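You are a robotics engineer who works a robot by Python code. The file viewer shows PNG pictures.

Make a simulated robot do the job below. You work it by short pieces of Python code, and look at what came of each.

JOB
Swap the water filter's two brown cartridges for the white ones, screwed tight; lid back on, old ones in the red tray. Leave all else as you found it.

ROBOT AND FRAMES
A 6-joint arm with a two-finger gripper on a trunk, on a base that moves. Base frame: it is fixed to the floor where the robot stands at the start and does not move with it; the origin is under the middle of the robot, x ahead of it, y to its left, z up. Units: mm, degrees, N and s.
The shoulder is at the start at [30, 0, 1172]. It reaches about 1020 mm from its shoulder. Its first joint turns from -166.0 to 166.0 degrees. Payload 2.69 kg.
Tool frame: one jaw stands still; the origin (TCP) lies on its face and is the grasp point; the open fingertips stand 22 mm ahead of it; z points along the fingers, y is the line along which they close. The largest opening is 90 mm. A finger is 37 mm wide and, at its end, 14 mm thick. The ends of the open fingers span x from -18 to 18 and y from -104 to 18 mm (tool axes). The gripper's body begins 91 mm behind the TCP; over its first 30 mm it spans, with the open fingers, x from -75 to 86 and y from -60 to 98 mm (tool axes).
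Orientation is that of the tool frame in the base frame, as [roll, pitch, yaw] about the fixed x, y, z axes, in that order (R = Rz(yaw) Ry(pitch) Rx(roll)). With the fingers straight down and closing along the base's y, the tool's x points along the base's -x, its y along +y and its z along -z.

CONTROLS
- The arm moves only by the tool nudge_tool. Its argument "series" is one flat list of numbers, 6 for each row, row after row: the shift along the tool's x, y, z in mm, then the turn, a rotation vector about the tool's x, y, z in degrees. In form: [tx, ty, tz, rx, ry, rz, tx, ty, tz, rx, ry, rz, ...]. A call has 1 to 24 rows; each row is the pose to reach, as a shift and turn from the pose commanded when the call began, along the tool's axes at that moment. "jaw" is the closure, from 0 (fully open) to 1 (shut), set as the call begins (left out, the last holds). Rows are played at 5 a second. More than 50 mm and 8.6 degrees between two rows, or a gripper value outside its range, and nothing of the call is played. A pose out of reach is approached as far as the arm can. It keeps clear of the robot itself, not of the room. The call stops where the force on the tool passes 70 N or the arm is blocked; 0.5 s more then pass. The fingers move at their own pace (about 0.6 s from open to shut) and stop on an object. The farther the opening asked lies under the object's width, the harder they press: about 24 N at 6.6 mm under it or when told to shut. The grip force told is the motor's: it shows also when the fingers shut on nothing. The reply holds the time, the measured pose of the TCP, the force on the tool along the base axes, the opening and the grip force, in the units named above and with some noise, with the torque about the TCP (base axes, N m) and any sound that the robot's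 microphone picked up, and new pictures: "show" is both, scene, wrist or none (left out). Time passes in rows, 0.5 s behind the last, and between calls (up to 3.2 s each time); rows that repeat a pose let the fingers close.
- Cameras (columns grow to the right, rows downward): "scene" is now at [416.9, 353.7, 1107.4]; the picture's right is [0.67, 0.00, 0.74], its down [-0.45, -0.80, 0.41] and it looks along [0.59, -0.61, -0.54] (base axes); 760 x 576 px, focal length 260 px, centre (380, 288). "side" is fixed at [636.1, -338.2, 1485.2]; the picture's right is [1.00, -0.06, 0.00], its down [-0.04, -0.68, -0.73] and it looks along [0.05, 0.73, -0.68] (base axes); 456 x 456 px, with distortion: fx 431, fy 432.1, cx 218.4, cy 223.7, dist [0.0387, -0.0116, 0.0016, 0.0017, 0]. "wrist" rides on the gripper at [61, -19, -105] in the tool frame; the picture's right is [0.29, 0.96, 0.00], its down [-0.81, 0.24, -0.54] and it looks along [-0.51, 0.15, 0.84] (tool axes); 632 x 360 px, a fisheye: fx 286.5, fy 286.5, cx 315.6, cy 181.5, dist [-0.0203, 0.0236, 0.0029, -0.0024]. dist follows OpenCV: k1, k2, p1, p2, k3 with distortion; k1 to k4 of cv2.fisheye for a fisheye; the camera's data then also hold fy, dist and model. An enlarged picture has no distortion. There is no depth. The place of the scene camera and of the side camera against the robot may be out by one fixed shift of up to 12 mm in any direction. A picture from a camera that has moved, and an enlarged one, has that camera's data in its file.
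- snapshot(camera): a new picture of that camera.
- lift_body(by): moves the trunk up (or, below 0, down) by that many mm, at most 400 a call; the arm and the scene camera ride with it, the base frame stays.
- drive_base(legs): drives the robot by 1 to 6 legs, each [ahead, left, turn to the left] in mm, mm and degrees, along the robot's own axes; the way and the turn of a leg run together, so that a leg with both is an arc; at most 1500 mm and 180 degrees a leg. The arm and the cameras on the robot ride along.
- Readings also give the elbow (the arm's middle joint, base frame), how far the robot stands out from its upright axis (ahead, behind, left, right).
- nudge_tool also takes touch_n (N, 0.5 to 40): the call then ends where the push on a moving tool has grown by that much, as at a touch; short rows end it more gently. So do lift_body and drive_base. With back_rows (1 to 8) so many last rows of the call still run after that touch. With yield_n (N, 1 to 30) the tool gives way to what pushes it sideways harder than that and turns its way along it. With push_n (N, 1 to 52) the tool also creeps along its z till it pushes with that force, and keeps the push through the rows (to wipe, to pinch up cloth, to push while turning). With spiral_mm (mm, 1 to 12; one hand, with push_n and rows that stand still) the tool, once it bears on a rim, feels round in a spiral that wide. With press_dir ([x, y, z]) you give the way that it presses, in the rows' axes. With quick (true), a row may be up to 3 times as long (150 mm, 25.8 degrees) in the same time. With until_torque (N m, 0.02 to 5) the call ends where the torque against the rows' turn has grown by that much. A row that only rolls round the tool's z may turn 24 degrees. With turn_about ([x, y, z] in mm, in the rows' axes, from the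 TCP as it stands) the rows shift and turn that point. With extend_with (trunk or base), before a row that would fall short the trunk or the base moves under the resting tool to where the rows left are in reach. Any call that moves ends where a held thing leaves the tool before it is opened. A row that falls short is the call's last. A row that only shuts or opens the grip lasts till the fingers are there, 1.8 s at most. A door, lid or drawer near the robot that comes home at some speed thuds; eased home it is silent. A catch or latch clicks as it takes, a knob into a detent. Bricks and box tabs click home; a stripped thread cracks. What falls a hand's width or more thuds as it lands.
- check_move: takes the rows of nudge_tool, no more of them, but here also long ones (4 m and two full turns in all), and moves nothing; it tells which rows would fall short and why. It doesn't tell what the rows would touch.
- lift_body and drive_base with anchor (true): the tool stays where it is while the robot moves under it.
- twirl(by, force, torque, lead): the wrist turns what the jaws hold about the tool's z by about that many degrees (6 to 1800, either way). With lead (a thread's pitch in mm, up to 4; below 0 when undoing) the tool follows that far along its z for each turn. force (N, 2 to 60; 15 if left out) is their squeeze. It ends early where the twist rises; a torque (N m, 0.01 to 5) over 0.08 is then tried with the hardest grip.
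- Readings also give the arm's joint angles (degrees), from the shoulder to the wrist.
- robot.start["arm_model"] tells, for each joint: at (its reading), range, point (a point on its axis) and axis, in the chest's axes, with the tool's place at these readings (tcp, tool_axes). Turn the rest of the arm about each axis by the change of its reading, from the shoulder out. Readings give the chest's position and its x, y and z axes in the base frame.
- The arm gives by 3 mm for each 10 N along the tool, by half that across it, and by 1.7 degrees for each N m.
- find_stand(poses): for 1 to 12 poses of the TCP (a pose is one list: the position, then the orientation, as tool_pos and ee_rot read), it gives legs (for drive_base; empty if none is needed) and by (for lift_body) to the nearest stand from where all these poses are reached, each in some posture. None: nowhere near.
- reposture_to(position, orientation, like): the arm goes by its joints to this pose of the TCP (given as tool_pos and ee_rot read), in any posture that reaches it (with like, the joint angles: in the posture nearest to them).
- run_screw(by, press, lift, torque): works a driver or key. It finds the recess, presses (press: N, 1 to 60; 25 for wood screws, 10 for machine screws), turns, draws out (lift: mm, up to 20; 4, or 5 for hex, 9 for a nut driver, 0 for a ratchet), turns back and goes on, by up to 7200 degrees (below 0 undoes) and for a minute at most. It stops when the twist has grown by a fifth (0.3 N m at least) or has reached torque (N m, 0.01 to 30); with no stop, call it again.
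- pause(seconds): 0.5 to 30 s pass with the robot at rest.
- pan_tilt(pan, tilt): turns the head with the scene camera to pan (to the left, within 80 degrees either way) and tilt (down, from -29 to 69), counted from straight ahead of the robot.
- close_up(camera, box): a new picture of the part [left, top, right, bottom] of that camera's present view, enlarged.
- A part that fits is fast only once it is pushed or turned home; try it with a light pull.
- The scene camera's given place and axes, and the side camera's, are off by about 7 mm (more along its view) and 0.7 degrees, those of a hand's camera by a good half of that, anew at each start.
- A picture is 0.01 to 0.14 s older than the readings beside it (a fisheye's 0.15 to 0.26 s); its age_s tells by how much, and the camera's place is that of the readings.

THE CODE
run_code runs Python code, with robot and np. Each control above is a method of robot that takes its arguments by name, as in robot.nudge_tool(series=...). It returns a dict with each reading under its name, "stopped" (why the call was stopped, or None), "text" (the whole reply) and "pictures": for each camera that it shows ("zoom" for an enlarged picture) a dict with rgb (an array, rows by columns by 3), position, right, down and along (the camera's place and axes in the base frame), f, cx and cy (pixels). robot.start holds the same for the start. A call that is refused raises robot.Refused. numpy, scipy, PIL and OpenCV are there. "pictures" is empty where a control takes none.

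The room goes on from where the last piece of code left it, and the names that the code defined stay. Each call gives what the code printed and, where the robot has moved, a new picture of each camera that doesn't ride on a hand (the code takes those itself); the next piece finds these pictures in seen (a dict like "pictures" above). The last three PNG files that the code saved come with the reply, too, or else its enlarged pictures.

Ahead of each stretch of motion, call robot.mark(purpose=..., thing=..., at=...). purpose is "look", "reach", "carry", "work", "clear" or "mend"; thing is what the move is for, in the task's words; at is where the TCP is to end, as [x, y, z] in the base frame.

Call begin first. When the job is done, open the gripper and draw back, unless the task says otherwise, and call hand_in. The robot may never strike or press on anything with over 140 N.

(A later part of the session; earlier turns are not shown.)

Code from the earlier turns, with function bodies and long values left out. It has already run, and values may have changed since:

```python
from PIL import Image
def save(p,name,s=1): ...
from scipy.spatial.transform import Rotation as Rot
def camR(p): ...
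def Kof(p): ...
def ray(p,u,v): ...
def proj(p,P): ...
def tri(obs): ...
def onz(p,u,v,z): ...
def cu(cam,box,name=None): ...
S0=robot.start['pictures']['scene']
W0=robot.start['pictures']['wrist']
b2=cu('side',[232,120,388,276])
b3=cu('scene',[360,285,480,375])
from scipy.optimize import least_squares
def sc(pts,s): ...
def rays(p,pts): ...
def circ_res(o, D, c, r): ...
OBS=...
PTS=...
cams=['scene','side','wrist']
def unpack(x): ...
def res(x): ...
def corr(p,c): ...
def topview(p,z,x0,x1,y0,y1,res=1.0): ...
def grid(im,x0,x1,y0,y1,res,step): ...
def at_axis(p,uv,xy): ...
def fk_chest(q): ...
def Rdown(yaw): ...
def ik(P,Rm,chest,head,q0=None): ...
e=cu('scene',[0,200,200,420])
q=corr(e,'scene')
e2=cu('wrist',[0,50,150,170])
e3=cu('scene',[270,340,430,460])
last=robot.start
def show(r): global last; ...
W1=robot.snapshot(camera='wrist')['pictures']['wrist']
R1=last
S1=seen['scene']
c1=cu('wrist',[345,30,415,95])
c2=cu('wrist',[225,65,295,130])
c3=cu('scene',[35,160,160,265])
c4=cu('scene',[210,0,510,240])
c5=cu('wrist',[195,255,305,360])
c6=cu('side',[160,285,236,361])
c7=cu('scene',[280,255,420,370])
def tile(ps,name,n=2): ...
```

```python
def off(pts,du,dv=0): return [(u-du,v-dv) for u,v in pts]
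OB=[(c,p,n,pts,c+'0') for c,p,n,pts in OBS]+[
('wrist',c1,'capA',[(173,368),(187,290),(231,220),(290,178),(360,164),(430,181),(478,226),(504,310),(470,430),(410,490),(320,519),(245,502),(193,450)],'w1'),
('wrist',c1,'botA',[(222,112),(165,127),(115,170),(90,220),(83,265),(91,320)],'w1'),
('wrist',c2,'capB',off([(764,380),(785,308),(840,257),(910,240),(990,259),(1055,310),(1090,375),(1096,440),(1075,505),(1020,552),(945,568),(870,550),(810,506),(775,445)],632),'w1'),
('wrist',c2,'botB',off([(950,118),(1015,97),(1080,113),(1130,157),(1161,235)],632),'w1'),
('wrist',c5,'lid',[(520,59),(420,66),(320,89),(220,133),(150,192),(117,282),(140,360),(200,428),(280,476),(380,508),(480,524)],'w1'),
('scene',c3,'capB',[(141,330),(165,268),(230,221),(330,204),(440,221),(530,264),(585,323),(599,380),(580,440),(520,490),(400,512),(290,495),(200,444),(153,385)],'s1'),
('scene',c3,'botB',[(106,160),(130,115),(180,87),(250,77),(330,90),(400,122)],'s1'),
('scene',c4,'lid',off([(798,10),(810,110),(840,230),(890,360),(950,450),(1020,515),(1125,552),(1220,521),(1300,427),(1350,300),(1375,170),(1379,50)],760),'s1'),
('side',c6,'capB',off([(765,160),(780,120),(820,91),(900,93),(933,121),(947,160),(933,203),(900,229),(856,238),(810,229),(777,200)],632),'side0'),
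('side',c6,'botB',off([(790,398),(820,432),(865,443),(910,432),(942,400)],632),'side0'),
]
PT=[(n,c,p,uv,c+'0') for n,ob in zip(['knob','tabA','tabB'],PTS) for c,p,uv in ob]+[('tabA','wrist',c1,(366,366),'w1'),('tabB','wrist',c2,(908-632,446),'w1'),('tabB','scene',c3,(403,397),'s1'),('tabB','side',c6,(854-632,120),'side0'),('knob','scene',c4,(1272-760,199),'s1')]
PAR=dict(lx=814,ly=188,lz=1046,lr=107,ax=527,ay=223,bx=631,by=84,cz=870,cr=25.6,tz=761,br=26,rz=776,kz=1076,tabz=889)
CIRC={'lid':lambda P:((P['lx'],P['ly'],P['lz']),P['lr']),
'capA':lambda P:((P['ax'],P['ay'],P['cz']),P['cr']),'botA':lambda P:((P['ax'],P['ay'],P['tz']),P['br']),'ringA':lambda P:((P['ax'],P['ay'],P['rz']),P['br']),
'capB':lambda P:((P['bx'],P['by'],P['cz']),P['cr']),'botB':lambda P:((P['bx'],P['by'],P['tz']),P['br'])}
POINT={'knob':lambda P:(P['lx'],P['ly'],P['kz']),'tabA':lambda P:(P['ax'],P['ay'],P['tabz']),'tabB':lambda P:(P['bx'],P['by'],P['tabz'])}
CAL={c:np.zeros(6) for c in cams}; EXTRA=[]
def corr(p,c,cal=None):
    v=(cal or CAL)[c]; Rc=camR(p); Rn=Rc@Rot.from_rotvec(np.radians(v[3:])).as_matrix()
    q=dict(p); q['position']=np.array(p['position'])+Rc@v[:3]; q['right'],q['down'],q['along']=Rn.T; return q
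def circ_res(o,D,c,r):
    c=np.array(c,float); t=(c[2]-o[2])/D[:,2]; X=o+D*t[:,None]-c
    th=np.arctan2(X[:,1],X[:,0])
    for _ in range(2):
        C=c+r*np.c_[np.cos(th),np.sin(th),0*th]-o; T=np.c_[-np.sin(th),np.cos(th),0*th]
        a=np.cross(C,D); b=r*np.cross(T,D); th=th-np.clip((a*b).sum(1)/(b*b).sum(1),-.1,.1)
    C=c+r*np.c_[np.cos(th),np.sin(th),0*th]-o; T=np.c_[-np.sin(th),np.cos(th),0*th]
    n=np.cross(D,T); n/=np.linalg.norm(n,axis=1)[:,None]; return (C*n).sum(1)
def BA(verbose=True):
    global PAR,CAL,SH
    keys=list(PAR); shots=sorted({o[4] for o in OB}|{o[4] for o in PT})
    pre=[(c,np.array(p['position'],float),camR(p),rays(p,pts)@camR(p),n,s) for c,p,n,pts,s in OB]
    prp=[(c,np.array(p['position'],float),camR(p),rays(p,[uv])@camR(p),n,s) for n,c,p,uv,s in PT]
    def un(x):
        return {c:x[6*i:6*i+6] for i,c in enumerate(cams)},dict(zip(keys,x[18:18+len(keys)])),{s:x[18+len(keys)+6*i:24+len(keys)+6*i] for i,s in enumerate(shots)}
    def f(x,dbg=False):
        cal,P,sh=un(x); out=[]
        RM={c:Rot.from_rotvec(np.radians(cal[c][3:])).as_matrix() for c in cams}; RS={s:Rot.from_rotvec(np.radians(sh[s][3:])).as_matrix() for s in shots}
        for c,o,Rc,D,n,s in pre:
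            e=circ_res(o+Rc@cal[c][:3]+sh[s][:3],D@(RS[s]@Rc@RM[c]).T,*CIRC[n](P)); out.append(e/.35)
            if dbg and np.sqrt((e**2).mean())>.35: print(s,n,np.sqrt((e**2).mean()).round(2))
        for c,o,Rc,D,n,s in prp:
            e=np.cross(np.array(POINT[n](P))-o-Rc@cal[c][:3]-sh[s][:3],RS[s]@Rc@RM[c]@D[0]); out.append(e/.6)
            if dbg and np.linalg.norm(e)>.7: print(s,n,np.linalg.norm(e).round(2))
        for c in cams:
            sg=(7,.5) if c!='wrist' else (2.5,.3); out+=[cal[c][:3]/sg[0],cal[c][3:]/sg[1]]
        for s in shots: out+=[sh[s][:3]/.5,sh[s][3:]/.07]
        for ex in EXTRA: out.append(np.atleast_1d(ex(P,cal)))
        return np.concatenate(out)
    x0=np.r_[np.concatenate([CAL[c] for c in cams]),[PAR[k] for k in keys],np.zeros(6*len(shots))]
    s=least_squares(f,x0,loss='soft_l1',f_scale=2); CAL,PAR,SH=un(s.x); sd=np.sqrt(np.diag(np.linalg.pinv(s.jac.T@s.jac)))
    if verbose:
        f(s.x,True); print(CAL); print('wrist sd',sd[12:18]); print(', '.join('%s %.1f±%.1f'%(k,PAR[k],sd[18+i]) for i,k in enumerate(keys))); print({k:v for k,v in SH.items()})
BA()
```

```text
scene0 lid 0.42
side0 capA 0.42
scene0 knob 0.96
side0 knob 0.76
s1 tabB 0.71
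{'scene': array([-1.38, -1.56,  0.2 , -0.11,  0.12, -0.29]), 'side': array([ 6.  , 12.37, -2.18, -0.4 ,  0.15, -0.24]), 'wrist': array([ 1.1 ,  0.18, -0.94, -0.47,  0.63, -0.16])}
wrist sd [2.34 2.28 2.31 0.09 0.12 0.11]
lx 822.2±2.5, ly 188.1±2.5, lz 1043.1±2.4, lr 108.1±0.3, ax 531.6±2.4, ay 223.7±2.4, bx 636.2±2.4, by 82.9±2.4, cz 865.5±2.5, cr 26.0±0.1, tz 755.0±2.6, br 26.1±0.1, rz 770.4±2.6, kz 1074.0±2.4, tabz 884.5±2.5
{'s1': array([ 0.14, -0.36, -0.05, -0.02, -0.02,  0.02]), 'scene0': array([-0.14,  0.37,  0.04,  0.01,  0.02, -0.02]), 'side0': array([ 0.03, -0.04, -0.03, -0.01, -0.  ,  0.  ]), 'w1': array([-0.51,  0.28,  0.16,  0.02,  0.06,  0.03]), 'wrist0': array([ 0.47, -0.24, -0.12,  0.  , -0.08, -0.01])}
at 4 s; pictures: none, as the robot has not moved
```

```python
from scipy.interpolate import PchipInterpolator
def pose(r=None):
    r=r or last; return np.array(r['tool_pos'],float),Rot.from_euler('xyz',r['ee_rot'],degrees=True).as_matrix()
def yaw_of(Rm): return np.degrees(np.arctan2(-Rm[1,0],-Rm[0,0]))
def cur_yaw():
    q=last['joint angles']; est=-q[0]-q[6]+last['robot x, y, heading'][2]; y=yaw_of(pose()[1]); return y+360*round((est-y)/360)
def rows_for(pts):
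    P0,R0=pose(); out=[]
    for P,Rm in pts: out+=list(R0.T@(np.array(P)-P0))+list(np.degrees(Rot.from_matrix(R0.T@Rm).as_rotvec()))
    return [float(v) for v in out]
def plan(wps,step=42,astep=8,blend=30,ease=True):
    """wps: (x,y,z,yaw); polyline with rounded corners, eased at both ends"""
    P0,R0=pose(); W=np.array([np.r_[P0,cur_yaw()]]+[np.array(w,float) for w in wps])
    dense=[W[0]]
    for i in range(1,len(W)-1):
        a,b,c=W[i-1:i+2]; la=np.linalg.norm((b-a)[:3]); lc=np.linalg.norm((c-b)[:3])
        s=b+(a-b)*min(.5,blend/la); e=b+(c-b)*min(.5,blend/lc)
        dense+=[(1-t)**2*s+2*t*(1-t)*b+t*t*e for t in np.linspace(0,1,15)]
    dense=np.array(dense+[W[-1]]); d=np.diff(dense,axis=0)
    L=np.r_[0,np.cumsum(np.maximum(np.linalg.norm(d[:,:3],axis=1)/step,np.abs(d[:,3])/astep)+1e-9)]
    n=1
    while True:
        w=np.ones(n)
        if ease: w=np.minimum(1,np.minimum(.35*(np.arange(n)+1),.3*(n-np.arange(n))))
        if w.sum()>=L[-1]: break
        n+=1
    s=np.cumsum(w)/w.sum()*L[-1]
    X=np.array([np.interp(s,L,dense[:,k]) for k in range(4)]).T
    return [(x[:3],Rdown(x[3])) for x in X]
def brief(r):
    global last
    last=r
    known=('pictures','text','elbow','stands out','chest axes','head pan, tilt','trunk travel left (down, up)','robot x, y, heading','chest position')
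    print({k:v for k,v in r.items() if k not in known},'yaw %.1f'%cur_yaw()); return r
def go(wps,width=None,step=42,astep=8,blend=30,ease=True,**kw):
    pts=plan(wps,step,astep,blend,ease)
    if width is not None: kw['jaw']=float(1-width/90)
    while pts:
        n=len(pts) if len(pts)<=22 else 20
        r=brief(robot.nudge_tool(series=rows_for(pts[:n]),**kw)); pts=pts[n:]
        if r['stopped']: break
    return r
def wshot(name=None):
    p=robot.snapshot(camera='wrist')['pictures']['wrist']
    if name: save(p,name,2)
    return p
robot.mark(purpose='reach',thing='lid',at=[822,209,1108])
go([(720,185,1128,0),(822,209,1108,0)],width=52)
W2=wshot('w.png'); R2=last
```

```text
{'stopped': None, 'time': 6.9, 'tool_pos': [823.9, 208.0, 1110.9], 'ee_rot': [179.9, 0.4, 179.8], 'contact_force': [0.0, -0.6, 0.8], 'wrist_torque': [-0.01, 0.02, -0.01], 'grip_width': 52.1, 'finger_force': 0.1, 'joint angles': [-33.8, 48.8, 0.0, 71.7, -0.1, 58.9, 34.3], "joints allow a turn about the tool's z of": [130.0, -200.0]} yaw -0.2
at 7 s; pictures: scene, side, w.png
```

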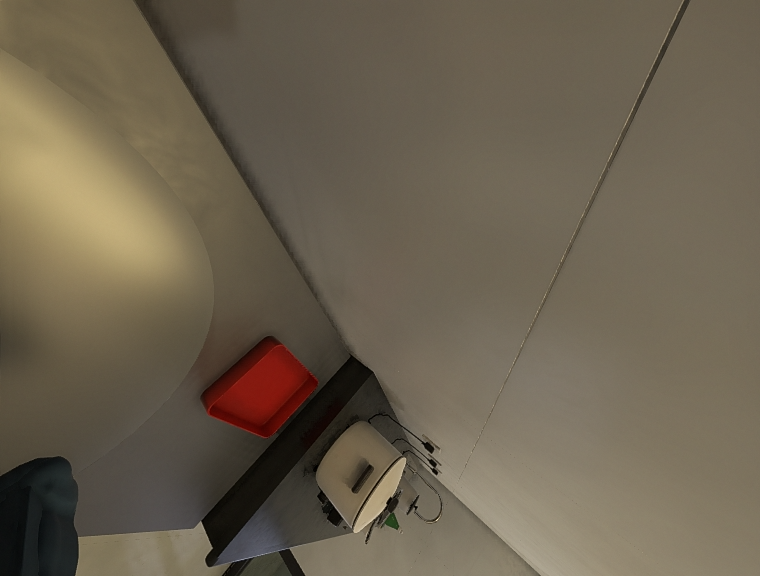

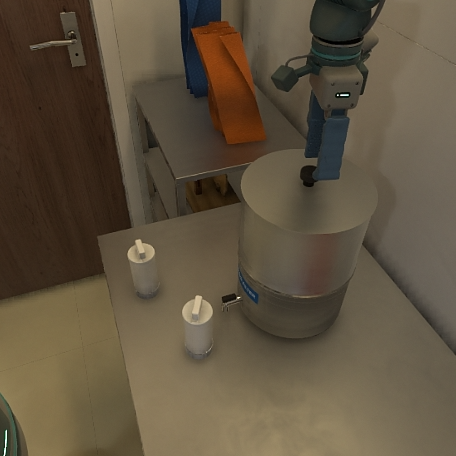

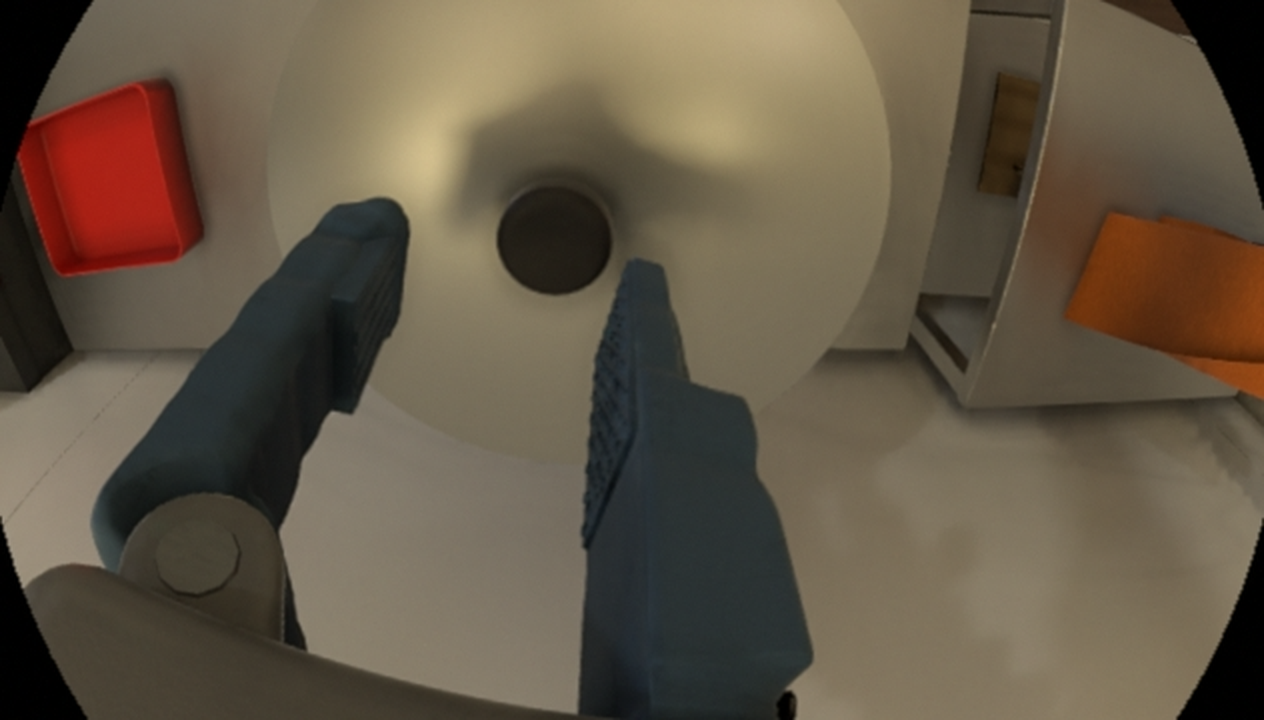

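```python
S2=seen['scene']
for r_,w_,s_ in ((robot.start,W0,S0),(R1,W1,S1),(R2,W2,S2)):
    P,Rm=pose(r_)
    print(Rm.T@(w_['position']-P),np.degrees(Rot.from_matrix(Rm.T@camR(w_)).as_rotvec()),'|',Rm.T@(s_['position']-P),np.degrees(Rot.from_matrix(Rm.T@camR(s_)).as_rotvec()))
r=robot.snapshot(camera='wrist'); print(r.keys(), r['text'], r['pictures']['wrist']['position'],W2['position'])
d1=cu('wrist',[235,80,320,160]); d2=cu('wrist',[130,70,350,290]); d3=cu('side',[270,90,380,200])
print(tile([d1,d2],'a.png')); save(d3,'b.png',2)
```

```text
[  61.09  -19.   -106.49] [-27.76 -20.8   71.18] | [-76.34  43.3  -94.43] [  63.89   48.67 -144.35]
[  58.86  -19.17 -106.43] [-28.01 -20.76  71.36] | [-77.04  43.37 -94.36] [  63.89   48.46 -144.23]
[  63.    -18.24 -105.57] [-27.9  -20.66  71.11] | [-75.21  44.13 -94.4 ] [  63.77   48.55 -144.4 ]
dict_keys(['stopped', 'text', 'taken', 'pictures']) taken [ 760.1  189.8 1216. ] [ 760.1  189.8 1216. ]
(632, 632)
at 7 s; pictures: a.png, b.png
```

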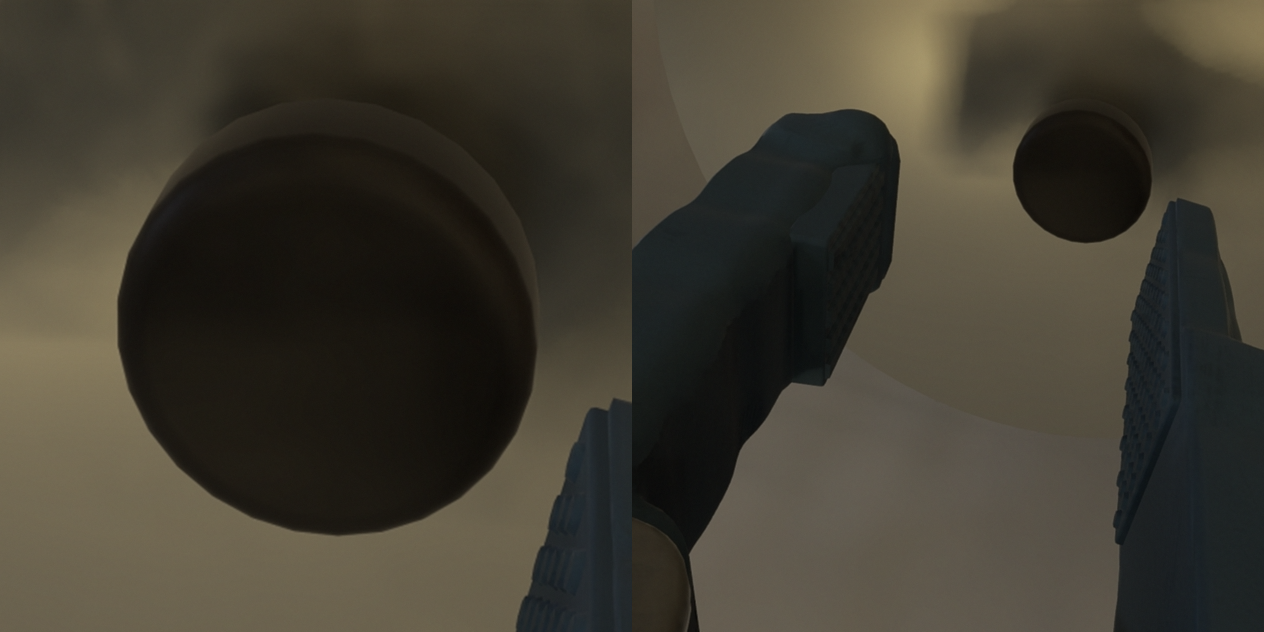

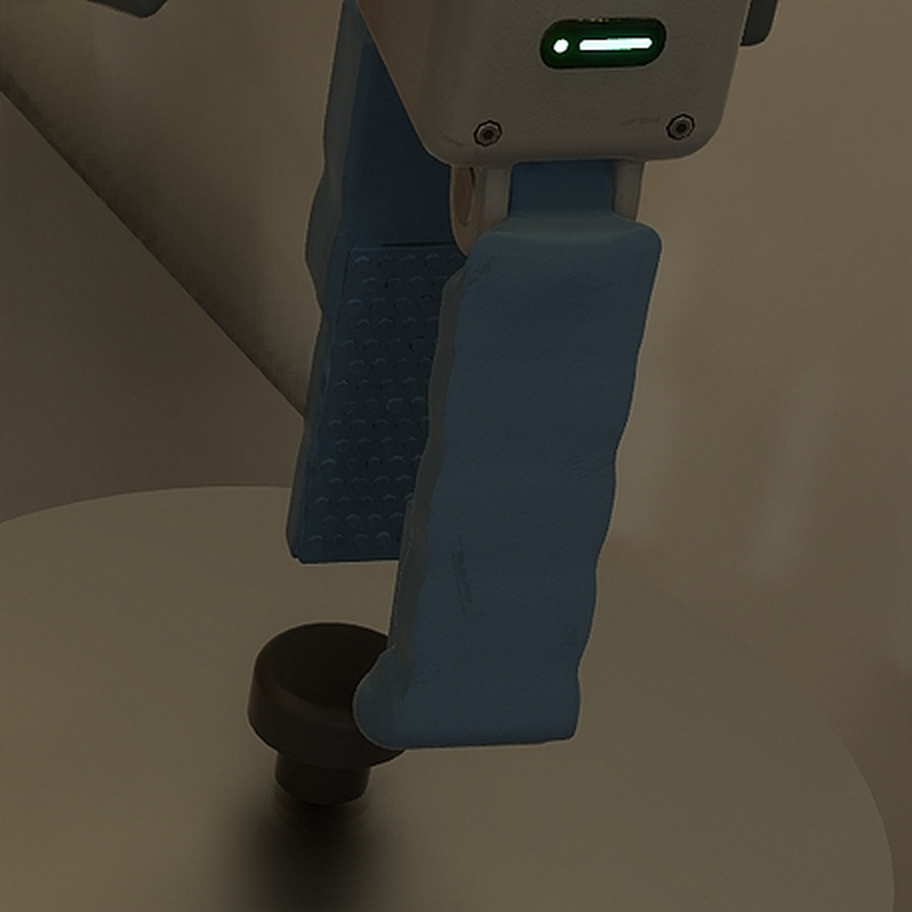

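```python
s_=robot.snapshot(camera='scene')['pictures']['scene']; print(s_['position'],S2['position'],d1['position'])
print(R2['text'])
OB+=[('wrist',W2,'lid',sc([(298,40),(275,110),(268,180),(278,248),(400,411),(470,448),(560,463),(790,388),(850,310),(882,240),(890,170),(878,90),(855,30)],2),'w2'),
('scene',S2,'lid',[(20,59),(100,111),(160,167),(200,228),(214,295),(203,345),(170,398),(120,443)],'s2'),
('wrist',d1,'knobrim',[(118,310),(131,390),(178,467),(255,518),(340,535),(420,519),(490,467),(529,392)],'w2'),
('scene',c4,'knobrim',off([(1270,127),(1293,145),(1304,190),(1296,238),(1278,264)],760),'s1'),
('side',b2,'knobrim',sc([(404,286),(425,270),(460,264),(497,273),(518,293)],2),'side0'),
('wrist',c5,'knobrim',[(466,460),(483,482),(515,492)],'w1')]
PAR['kr']=15.5; CIRC['knobrim']=lambda P:((P['lx'],P['ly'],P['kz']-1),P['kr'])
BA()
# finger shape in the tool frame
def intool(p,c='wrist'):
    q=dict(p); q['position']=TW[0]; q['right'],q['down'],q['along']=TW[1].T; return corr(q,c)
TW=(np.array([61,-19,-105.7]),Rot.from_rotvec(np.radians([-27.89,-20.74,71.22])).as_matrix())
def onplane(p,uv,ax,val):
    o,d=ray(p,*uv); return o+d*(val-o[ax])/d[ax]
q=intool(d2)
for n,uv in [('fix tip near',(1172,201)),('fix pad top near',(1177,400)),('fix pad top far',(1118,543)),('mov pad top near',(828,250)),('mov pad tip near',(874,165)),('mov pad top far',(823,385)),('mov pad tip far',(880,285)),('mov tip',(895,140)),('mov tip far',(891,262)),('mov end',(850,110))]:
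    uv=(uv[0]-632,uv[1]); print(n,onplane(q,uv,0,-17 if 'far' in n else 17),onplane(q,uv,1,0) if 'fix' in n else '')
print('pivot',onplane(intool(W2),(99,280),0,18.5))
```

```text
[ 898.6  251.7 1205.9] [ 898.6  251.7 1205.9] [ 760.1  189.8 1216. ]
time: 6.9
tool_pos: [823.9, 208.0, 1110.9]
ee_rot: [179.9, 0.4, 179.8]
contact_force: [0.0, -0.6, 0.8]
wrist_torque: [-0.01, 0.02, -0.01]
grip_width: 52.1
finger_force: 0.1
joint angles: [-33.8, 48.8, 0.0, 71.7, -0.1, 58.9, 34.3]
elbow: [530.4, 12.9, 1511.3]
joints allow a turn about the tool's z of: [130.0, -200.0]
trunk travel left (down, up): [-340.0, 200.0]
robot x, y, heading: [225.4, -171.6, 0.3]
stands out: [691.0, 270.0, 489.0, 270.0]
chest position: [232.8, -168.2, 1270.6]
chest axes: [[1.0, 0.0041, -0.0033], [-0.0041, 1.0, -0.0019], [0.0033, 0.0019, 1.0]]
head pan, tilt: [-47.7, 37.2]
scene0 lid 0.42
side0 capA 0.43
w2 lid 0.64
s2 lid 0.66
scene0 knob 0.94
side0 knob 0.91
s1 knob 0.86
{'scene': array([-2.74, -0.49, -0.49,  0.02,  0.16, -0.38]), 'side': array([ 5.48, 12.27, -1.18, -0.39,  0.08, -0.28]), 'wrist': array([ 0.93,  0.56, -0.79, -0.37,  0.72, -0.17])}
wrist sd [2.32 2.3  2.29 0.08 0.1  0.09]
lx 820.6±2.4, ly 188.8±2.4, lz 1042.9±2.3, lr 108.0±0.2, ax 530.3±2.4, ay 223.8±2.4, bx 634.9±2.4, by 83.3±2.4, cz 865.6±2.4, cr 25.9±0.1, tz 755.3±2.5, br 26.1±0.1, rz 770.7±2.5, kz 1074.2±2.4, tabz 884.6±2.4, kr 15.6±0.2
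{'s1': array([ 0.43,  0.13, -0.03,  0.  , -0.02,  0.04]), 's2': array([-0.62, -0.49, -0.01, -0.02,  0.02, -0.  ]), 'scene0': array([ 0.12,  0.33,  0.03,  0.02,  0.  , -0.04]), 'side0': array([ 0.02, -0.04, -0.03, -0.01, -0.  ,  0.  ]), 'w1': array([-1.56,  0.36, -0.07, -0.  ,  0.02,  0.06]), 'w2': array([0.94, 0.16, 0.33, 0.04, 0.01, 0.  ]), 'wrist0': array([ 0.15, -0.53, -0.21, -0.01, -0.05, -0.04])}
fix tip near [17.   -3.5   5.51] [ 6.4  0.  32.4]
fix pad top near [ 17.    -3.38 -50.61] [  6.83   0.   -37.72]
fix pad top far [-17.    -1.66 -43.36] [-24.9    0.   -36.97]
mov pad top near [ 17.   -45.25 -38.39] 
mov pad tip near [ 17.   -49.22 -13.23] 
mov pad top far [-17.   -50.99 -24.32] 
mov pad tip far [-17.   -53.14   6.41] 
mov tip [ 17.   -49.95  -2.19] 
mov tip far [-17.   -54.15  15.54] 
mov end [ 17.   -59.62   4.83] 
pivot [ 18.5  -42.62 -84.82]
at 7 s; pictures: none, as the robot has not moved
```

```python
e0=cu('side',[0,0,130,220])   # same optics as the start picture of the hand
f1=cu('wrist',[295,120,345,170]); f2=cu('wrist',[270,200,350,280]); f3=cu('scene',[0,445,170,576])
tile([f1,f2],'a.png'); save(np.clip(f3['rgb']*2.0,0,255).astype(np.uint8),'b.png')
im=np.array(Image.open('a.png')); save(np.clip(im*2.0,0,255).astype(np.uint8),'a.png')
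```

```text
at 7 s; pictures: b.png, a.png
```

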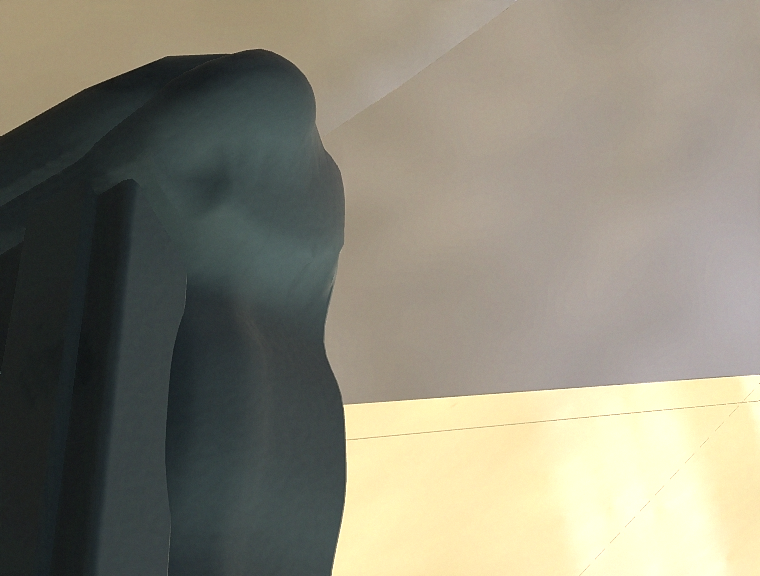

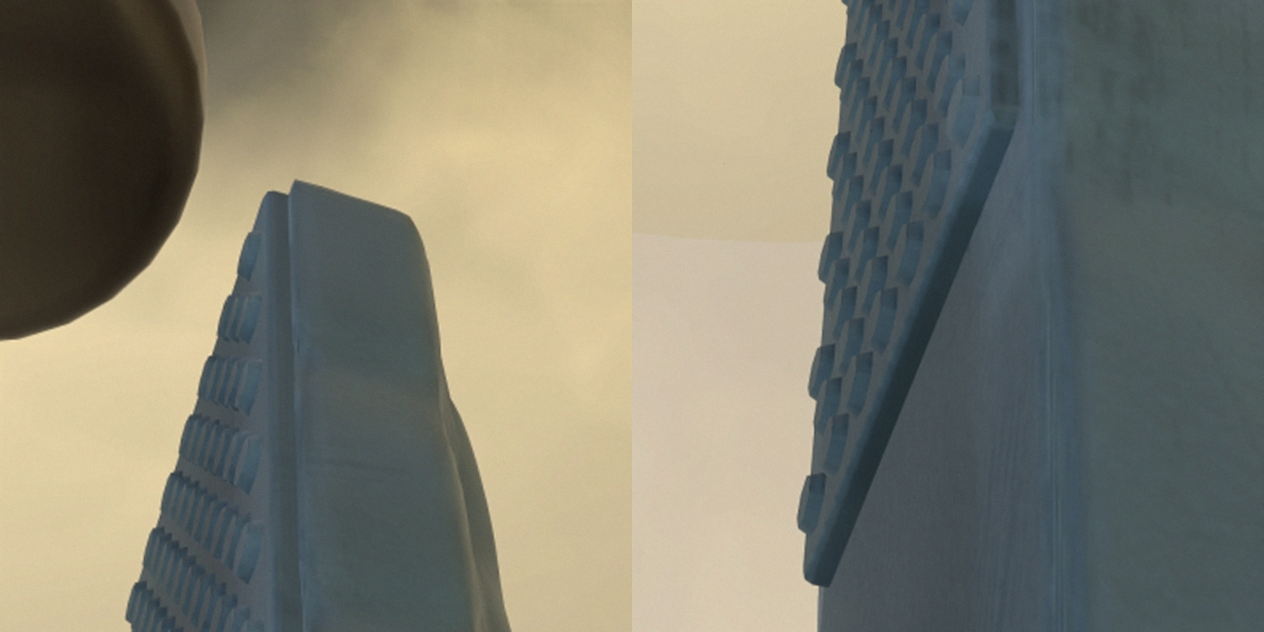

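```python
TW=(np.array([61,-18.9,-106.0]),TW[1]); TS=(np.array([-76.2,43.6,-94.4]),Rot.from_rotvec(np.radians([63.85,48.56,-144.33])).as_matrix())
TC={'wrist':TW,'scene':TS}
def toolpose(r,w,s):
    Rs=[pose(r)[1],camR(w)@TW[1].T,camR(s)@TS[1].T]; Rm=Rot.from_matrix(Rs).mean().as_matrix()
    Ps=np.array([pose(r)[0],w['position']-Rm@TW[0],s['position']-Rm@TS[0]]); return Ps.mean(0),Rm
def at(p,c,T):
    q=dict(p); q['position']=T[0]+T[1]@TC[c][0]; q['right'],q['down'],q['along']=(T[1]@TC[c][1]).T; return q
TP={'0':toolpose(robot.start,W0,S0),'1':toolpose(R1,W1,S1),'2':toolpose(R2,W2,S2)}
OB=[(c,at(p,c,TP[s[-1]]),n,pts,'h'+s[-1]) if c!='side' else (c,p,n,pts,s) for c,p,n,pts,s in OB]
PT=[(n,c,at(p,c,TP[s[-1]]),uv,'h'+s[-1]) if c!='side' else (n,c,p,uv,s) for n,c,p,uv,s in PT]
PAR.update(pw=17,pz0=-45,pz1=21,py=.3,sw=20,sy=-60,sz=-100)
TPT={'tipN':lambda P:(P['pw'],P['py'],P['pz1']),'tipF':lambda P:(-P['pw'],P['py'],P['pz1']),'topN':lambda P:(P['pw'],P['py'],P['pz0']),'topF':lambda P:(-P['pw'],P['py'],P['pz0']),'scrN':lambda P:(P['sw'],P['sy'],P['sz']),'scrF':lambda P:(-P['sw'],P['sy'],P['sz'])}
def addtp(n,k,p,uv):
    POINT[n+k]=lambda P,n=n,k=k:TP[k][0]+TP[k][1]@np.array(TPT[n](P)); PT.append((n+k,'side',p,uv,'sideT'+k))
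for n,uv in [('topN',(348,249)),('tipN',(302,561)),('scrN',(487,133)),('scrF',(680,127))]: addtp(n,'2',d3,sc([uv],2)[0])
for n,uv in [('topF',(218,613)),('tipF',(259,739)),('scrN',(51,579)),('scrF',(133,578))]: addtp(n,'0',e0,sc([uv],2)[0])
I4=(np.zeros(3),np.eye(3))
WT=[('tipN',at(f1,'wrist',I4),(266,191)),('topN',at(f2,'wrist',I4),(990-632,125)),('topF',at(f2,'wrist',I4),(803-632,583))]
def exw(P,cal):
    out=[]
    for n,p,uv in WT:
        o,d=ray(corr(p,'wrist',cal),*uv); out+=list(np.cross(np.array(TPT[n](P))-o,d)/.3)
    return np.r_[out,(P['py']-.3)/.5,(P['pz1']-21.5)/1.0,(P['sy']+60)/3]
EXTRA[:]=[exw]
BA(); print(exw(PAR,CAL))
```

```text
h0 lid 0.47
side0 capA 0.43
h2 lid 0.63
h2 lid 0.83
side0 knob 0.85
h0 tabB 0.87
h1 knob 0.96
{'scene': array([-4.57,  2.4 , -4.91,  0.24,  0.14, -0.41]), 'side': array([-0.62,  9.67, -2.51, -0.36,  0.07, -0.29]), 'wrist': array([ 4.4 , -1.76, -5.41, -0.3 ,  0.56, -0.01])}
wrist sd [0.54 0.65 1.48 0.07 0.1  0.1 ]
lx 815.2±0.9, ly 190.1±0.7, lz 1045.1±1.5, lr 108.1±0.2, ax 525.1±0.8, ay 224.8±0.7, bx 629.7±0.8, by 84.3±0.7, cz 867.8±1.5, cr 25.9±0.1, tz 757.2±1.6, br 26.1±0.1, rz 772.6±1.6, kz 1076.4±1.5, tabz 886.8±1.6, kr 15.6±0.2, pw 14.6±0.3, pz0 -44.3±1.1, pz1 21.8±1.0, py 0.3±0.5, sw 14.9±0.3, sy -61.2±1.2, sz -100.0±1.3
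{'h0': array([ 0.14,  0.23,  0.09, -0.05, -0.05, -0.16]), 'h1': array([-0.03, -0.22,  0.05,  0.03, -0.01,  0.2 ]), 'h2': array([-0.22,  0.09,  0.06,  0.04,  0.05,  0.01]), 'side0': array([ 0.11, -0.1 , -0.2 , -0.07, -0.06, -0.02]), 'sideT0': array([-0.12,  0.09,  0.21,  0.07,  0.04,  0.02]), 'sideT2': array([ 0.01, -0.02, -0.03, -0.01,  0.01, -0.  ])}
[ 0.15  0.13  0.04 -0.46 -0.43 -0.26  0.24  0.15  0.26 -0.05  0.27 -0.4 ]
at 7 s; pictures: none, as the robot has not moved
```

```python
q=corr(at(d2,'wrist',I4),'wrist')
for n,uv in [('mov pad top near',(828,250)),('mov pad tip near',(874,165)),('mov pad top far',(823,385)),('mov pad tip far',(880,285)),('mov tip',(895,140)),('mov tip far',(891,262)),('mov end',(850,110))]:
    uv=(uv[0]-632,uv[1]); print(n,onplane(q,uv,0,-15 if 'far' in n else 15))
print('pivot',onplane(corr(at(W2,'wrist',I4),'wrist'),(99,280),0,15))
CMD=[TP['2'][0].copy(),TP['2'][1].copy()]
def rows_for(pts):
    P0,R0=CMD; out=[]
    for P,Rm in pts: out+=list(R0.T@(np.array(P)-P0))+list(np.degrees(Rot.from_matrix(R0.T@Rm).as_rotvec()))
    return [float(v) for v in out]
def cmd_yaw():
    y=yaw_of(CMD[1]); return y+360*round((cur_yaw()-y)/360)
def plan(wps,step=42,astep=8,blend=30,ease=True):
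    W=np.array([np.r_[CMD[0],cmd_yaw()]]+[np.array(w,float) for w in wps])
    dense=[W[0]]
    for i in range(1,len(W)-1):
        a,b,c=W[i-1:i+2]; la=np.linalg.norm((b-a)[:3]); lc=np.linalg.norm((c-b)[:3])
        s=b+(a-b)*min(.5,blend/la); e=b+(c-b)*min(.5,blend/lc)
        dense+=[(1-t)**2*s+2*t*(1-t)*b+t*t*e for t in np.linspace(0,1,15)]
    dense=np.array(dense+[W[-1]]); d=np.diff(dense,axis=0)
    L=np.r_[0,np.cumsum(np.maximum(np.linalg.norm(d[:,:3],axis=1)/step,np.abs(d[:,3])/astep)+1e-9)]
    n=1
    while True:
        w=np.ones(n)
        if ease: w=np.minimum(1,np.minimum(.35*(np.arange(n)+1),.3*(n-np.arange(n))))
        if w.sum()>=L[-1]: break
        n+=1
    s=np.cumsum(w)/w.sum()*L[-1]
    X=np.array([np.interp(s,L,dense[:,k]) for k in range(4)]).T
    return [(x[:3],Rdown(x[3])) for x in X]
def play(pts,width=None,**kw):
    if width is not None: kw['jaw']=float(1-width/90)
    while pts:
        n=len(pts) if len(pts)<=24 else 20
        r=brief(robot.nudge_tool(series=rows_for(pts[:n]),**kw))
        if r['stopped']: CMD[:]=pose(r); break
        CMD[:]=[np.array(pts[n-1][0],float),pts[n-1][1]]; pts=pts[n:]
    return r
def go(wps,width=None,step=42,astep=8,blend=30,ease=True,**kw): return play(plan(wps,step,astep,blend,ease),width,**kw)
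NS=[3]
def look(name='w.png',sync=0.0):
    """pictures of both hand cameras, and the averaged hand pose"""
    w=wshot(name); s=robot.snapshot(camera='scene')['pictures']['scene']; T=toolpose(last,w,s); k=str(NS[0]); NS[0]+=1; TP[k]=T
    dr=Rot.from_matrix(T[1]@CMD[1].T).as_rotvec()
    print('shot',k,'pose',T[0],'minus cmd',T[0]-CMD[0],np.degrees(dr))
    if sync: CMD[:]=[CMD[0]+sync*(T[0]-CMD[0]),Rot.from_rotvec(sync*dr).as_matrix()@CMD[1]]
    return k,w,s
robot.mark(purpose='reach',thing='lid',at=[815.5,206.5,1077])
go([(815.5,210,1098,0),(815.5,209,1080,0),(815.5,206.5,1077,0)],step=12,blend=6,touch_n=8)
k,W3,S3=look()
```

```text
mov pad top near [ 15.   -47.97 -29.84]
mov pad tip near [ 15.   -52.66  -0.35]
mov pad top far [-15.   -50.72 -23.59]
mov pad tip far [-15.   -53.     8.55]
mov tip [ 15.   -53.54  12.58]
mov tip far [-15.   -54.08  18.1 ]
mov end [ 15.   -64.91  20.91]
pivot [ 15.   -45.81 -83.22]
{'stopped': None, 'time': 8.8, 'tool_pos': [814.7, 206.8, 1076.3], 'ee_rot': [179.9, -0.2, 179.8], 'contact_force': [0.3, 0.8, 0.6], 'wrist_torque': [0.0, 0.02, 0.0], 'grip_width': 52.1, 'finger_force': 0.2, 'joint angles': [-33.9, 50.5, 0.0, 74.2, 0.2, 55.2, 34.3], "joints allow a turn about the tool's z of": [130.0, -200.0]} yaw -0.2
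shot 3 pose [ 814.64  206.96 1076.94] minus cmd [-0.86  0.46 -0.06] [ 0.1   0.2  -0.18]
at 9 s; pictures: scene, side, w.png
```

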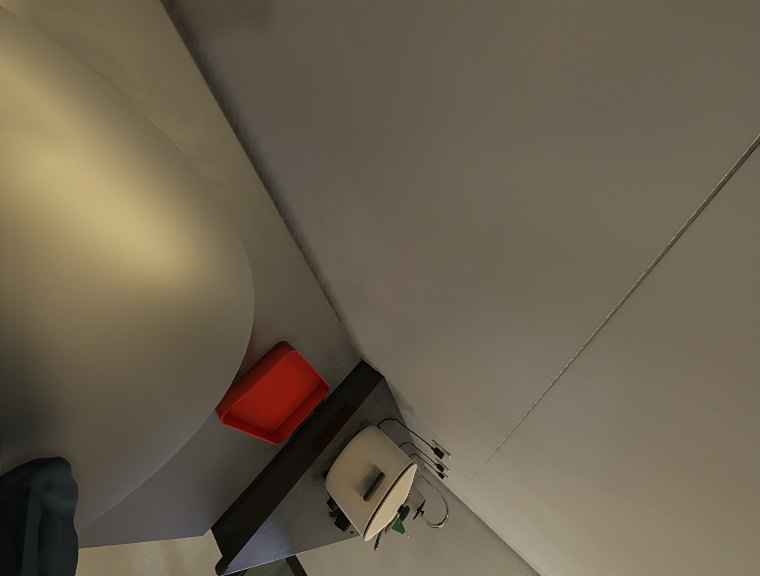

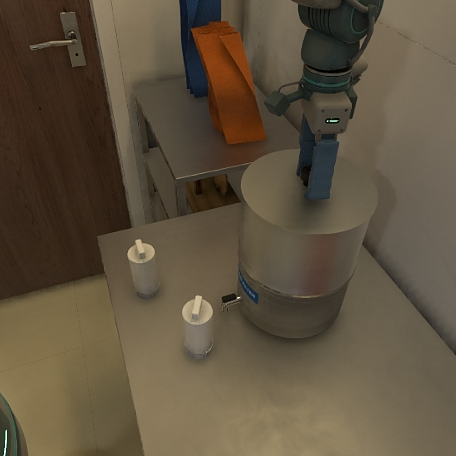

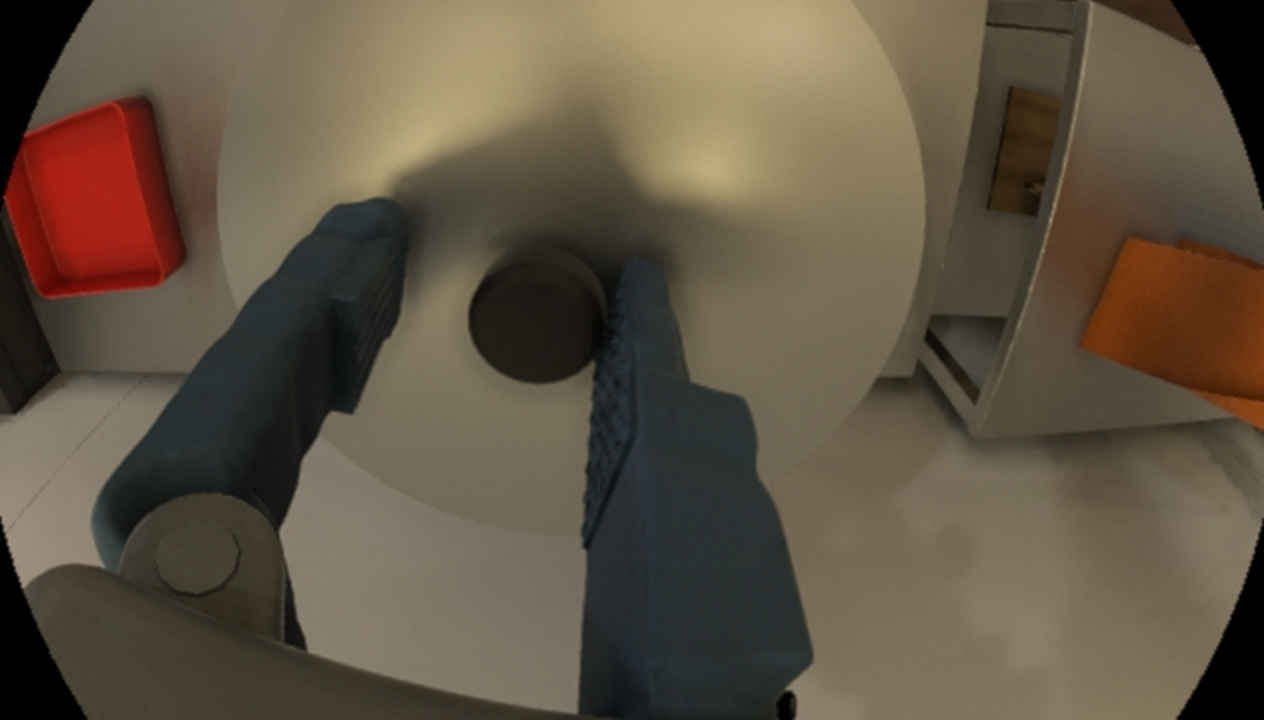

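```python
g1=cu('wrist',[220,110,320,205]); g2=cu('scene',[205,330,345,455]); g3=cu('wrist',[0,40,100,160])
def grip(width): return play([(CMD[0].copy(),CMD[1])],width)
grip(0)
k,W4,S4=look('a.png'); LIDPOSE=CMD[0].copy()
robot.mark(purpose='carry',thing='lid',at=[815.5,206.5,1125])
go([(815.5,206.5,1125,0)],step=20,touch_n=20)
k,W5,S5=look()
```

```text
{'stopped': None, 'time': 9.4, 'tool_pos': [815.5, 208.6, 1077.3], 'ee_rot': [179.3, -0.1, -179.8], 'contact_force': [0.6, 0.6, 3.4], 'mean force': [0.08, 0.47, 0.95], 'wrist_torque': [0.61, 0.0, -0.07], 'grip_width': 29.4, 'finger_force': 23.8, 'joint angles': [-33.8, 50.4, 0.0, 74.3, 0.9, 54.9, 33.3], "joints allow a turn about the tool's z of": [130.0, -200.0]} yaw 0.2
shot 4 pose [ 814.92  207.54 1077.66] minus cmd [-0.58  1.04  0.66] [0.71 0.21 0.26]
{'stopped': None, 'time': 11.8, 'tool_pos': [816.8, 205.7, 1125.0], 'ee_rot': [180.0, -0.4, -179.7], 'contact_force': [0.1, 0.2, -2.3], 'wrist_torque': [0.04, 0.0, 0.01], 'grip_width': 28.9, 'finger_force': 23.0, 'joint angles': [-33.8, 47.2, 0.0, 72.5, 0.2, 60.3, 33.6], "joints allow a turn about the tool's z of": [130.0, -200.0]} yaw 0.3
shot 5 pose [ 816.13  205.91 1124.73] minus cmd [ 0.63 -0.59 -0.27] [0.01 0.37 0.36]
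at 12 s; pictures: scene, side, a.png, w.png
```

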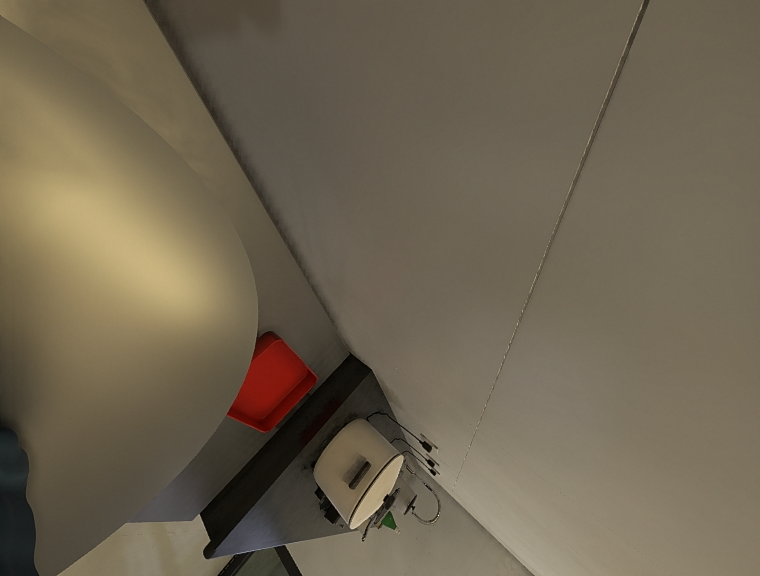

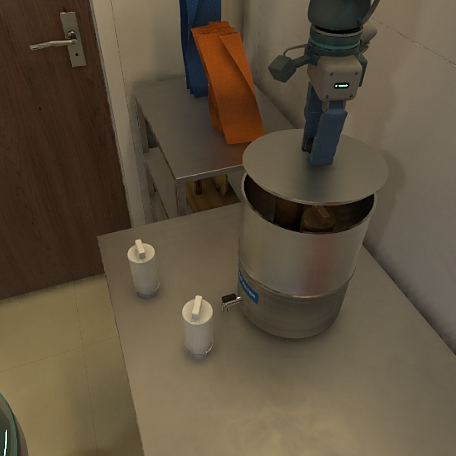

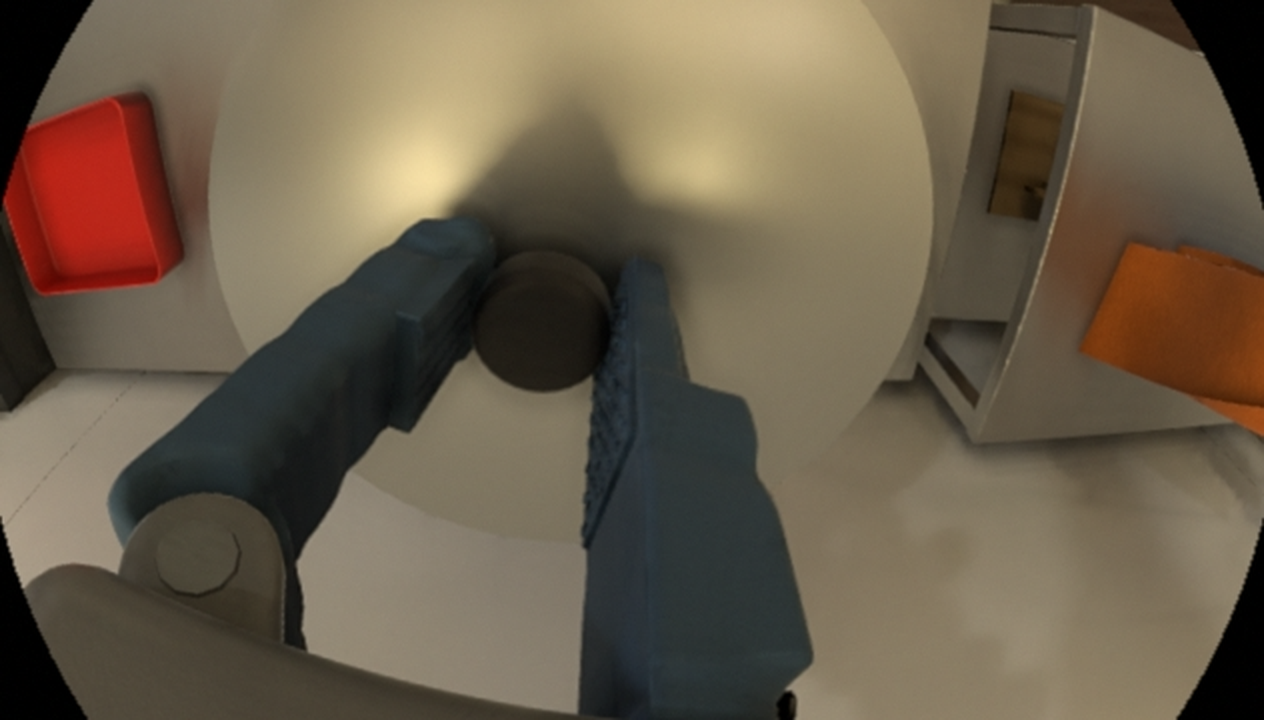

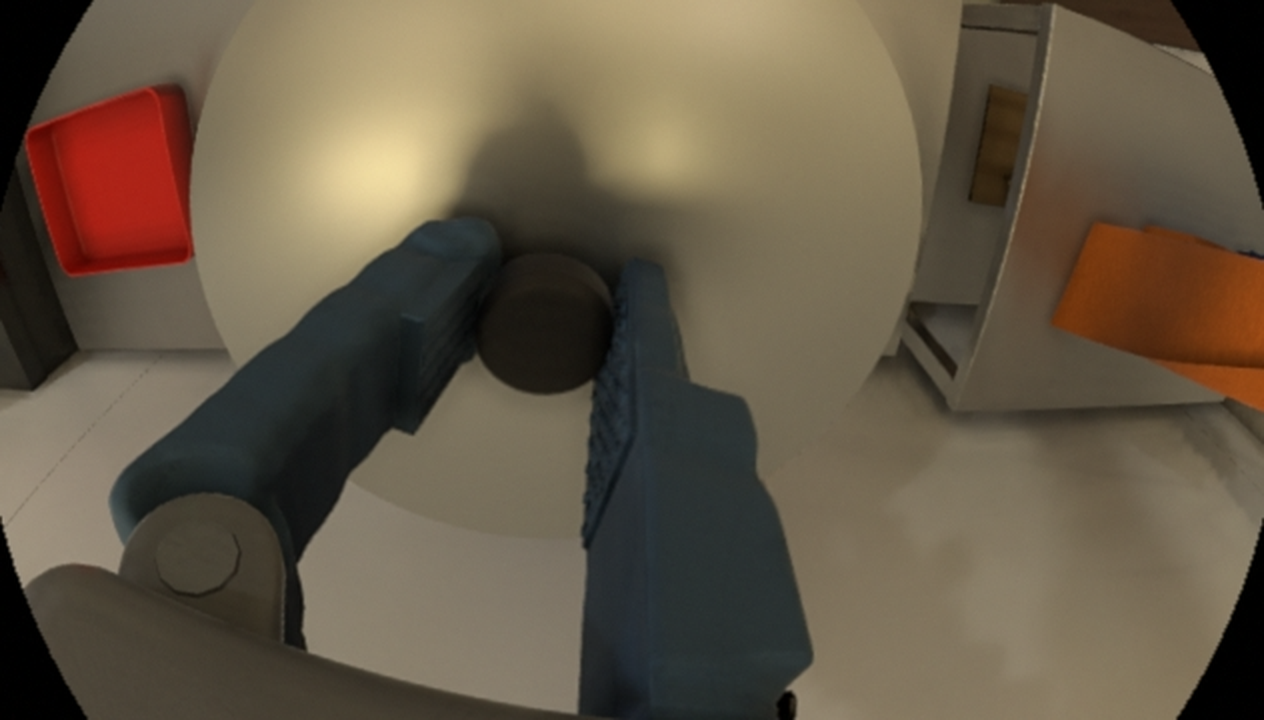

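```python
def H(p,c,k): return corr(at(p,c,TP[k] if isinstance(k,str) else k),c)
def fit_tilted(obs,r,x0):
    pre=[(np.array(p['position']),rays(p,pts)) for p,pts in obs]
    def f(x):
        Rm=Rot.from_rotvec(np.radians([x[3],x[4],0])).as_matrix()
        return np.concatenate([circ_res(Rm.T@(o-x[:3]),D@Rm,(0,0,0),r) for o,D in pre])
    s=least_squares(f,x0); return s.x,np.sqrt((s.fun**2).mean())
h1=cu('side',[232,100,400,268]); save(h1,'a.png',2.2)
ob=[(H(W5,'wrist','5'),sc([(240,20),(205,100),(190,195),(200,290),(225,352),(380,497),(460,528),(550,538),(850,405),(895,330),(921,220),(910,110),(870,22)],2)),
(H(S5,'scene','5'),[(10,22),(100,81),(180,151),(235,230),(258,315),(240,390),(195,458),(135,518)])]
print(fit_tilted(ob,108.1,[815,190,1095,0,0]))
# tray
q=H(g2,'scene','3'); B=(800,1150,-480,-130)
t1=grid(topview(H(S2,'scene','2'),797,*B,res=.6),*B,.6,50); t2=grid(topview(H(W2,'wrist','2'),797,*B,res=.6),*B,.6,50); t3=grid(topview(H(b3,'scene','0'),797,*B,res=.6),*B,.6,50);t4=grid(topview(H(c7,'scene','1'),797,*B,res=.6),*B,.6,50)
tile([t1,t2,t3,t4],'b.png')
```

```text
(array([ 816.  ,  187.87, 1097.2 ,   -5.02,    1.19]), np.float64(0.5268603805075136))
at 12 s; pictures: a.png, b.png
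```

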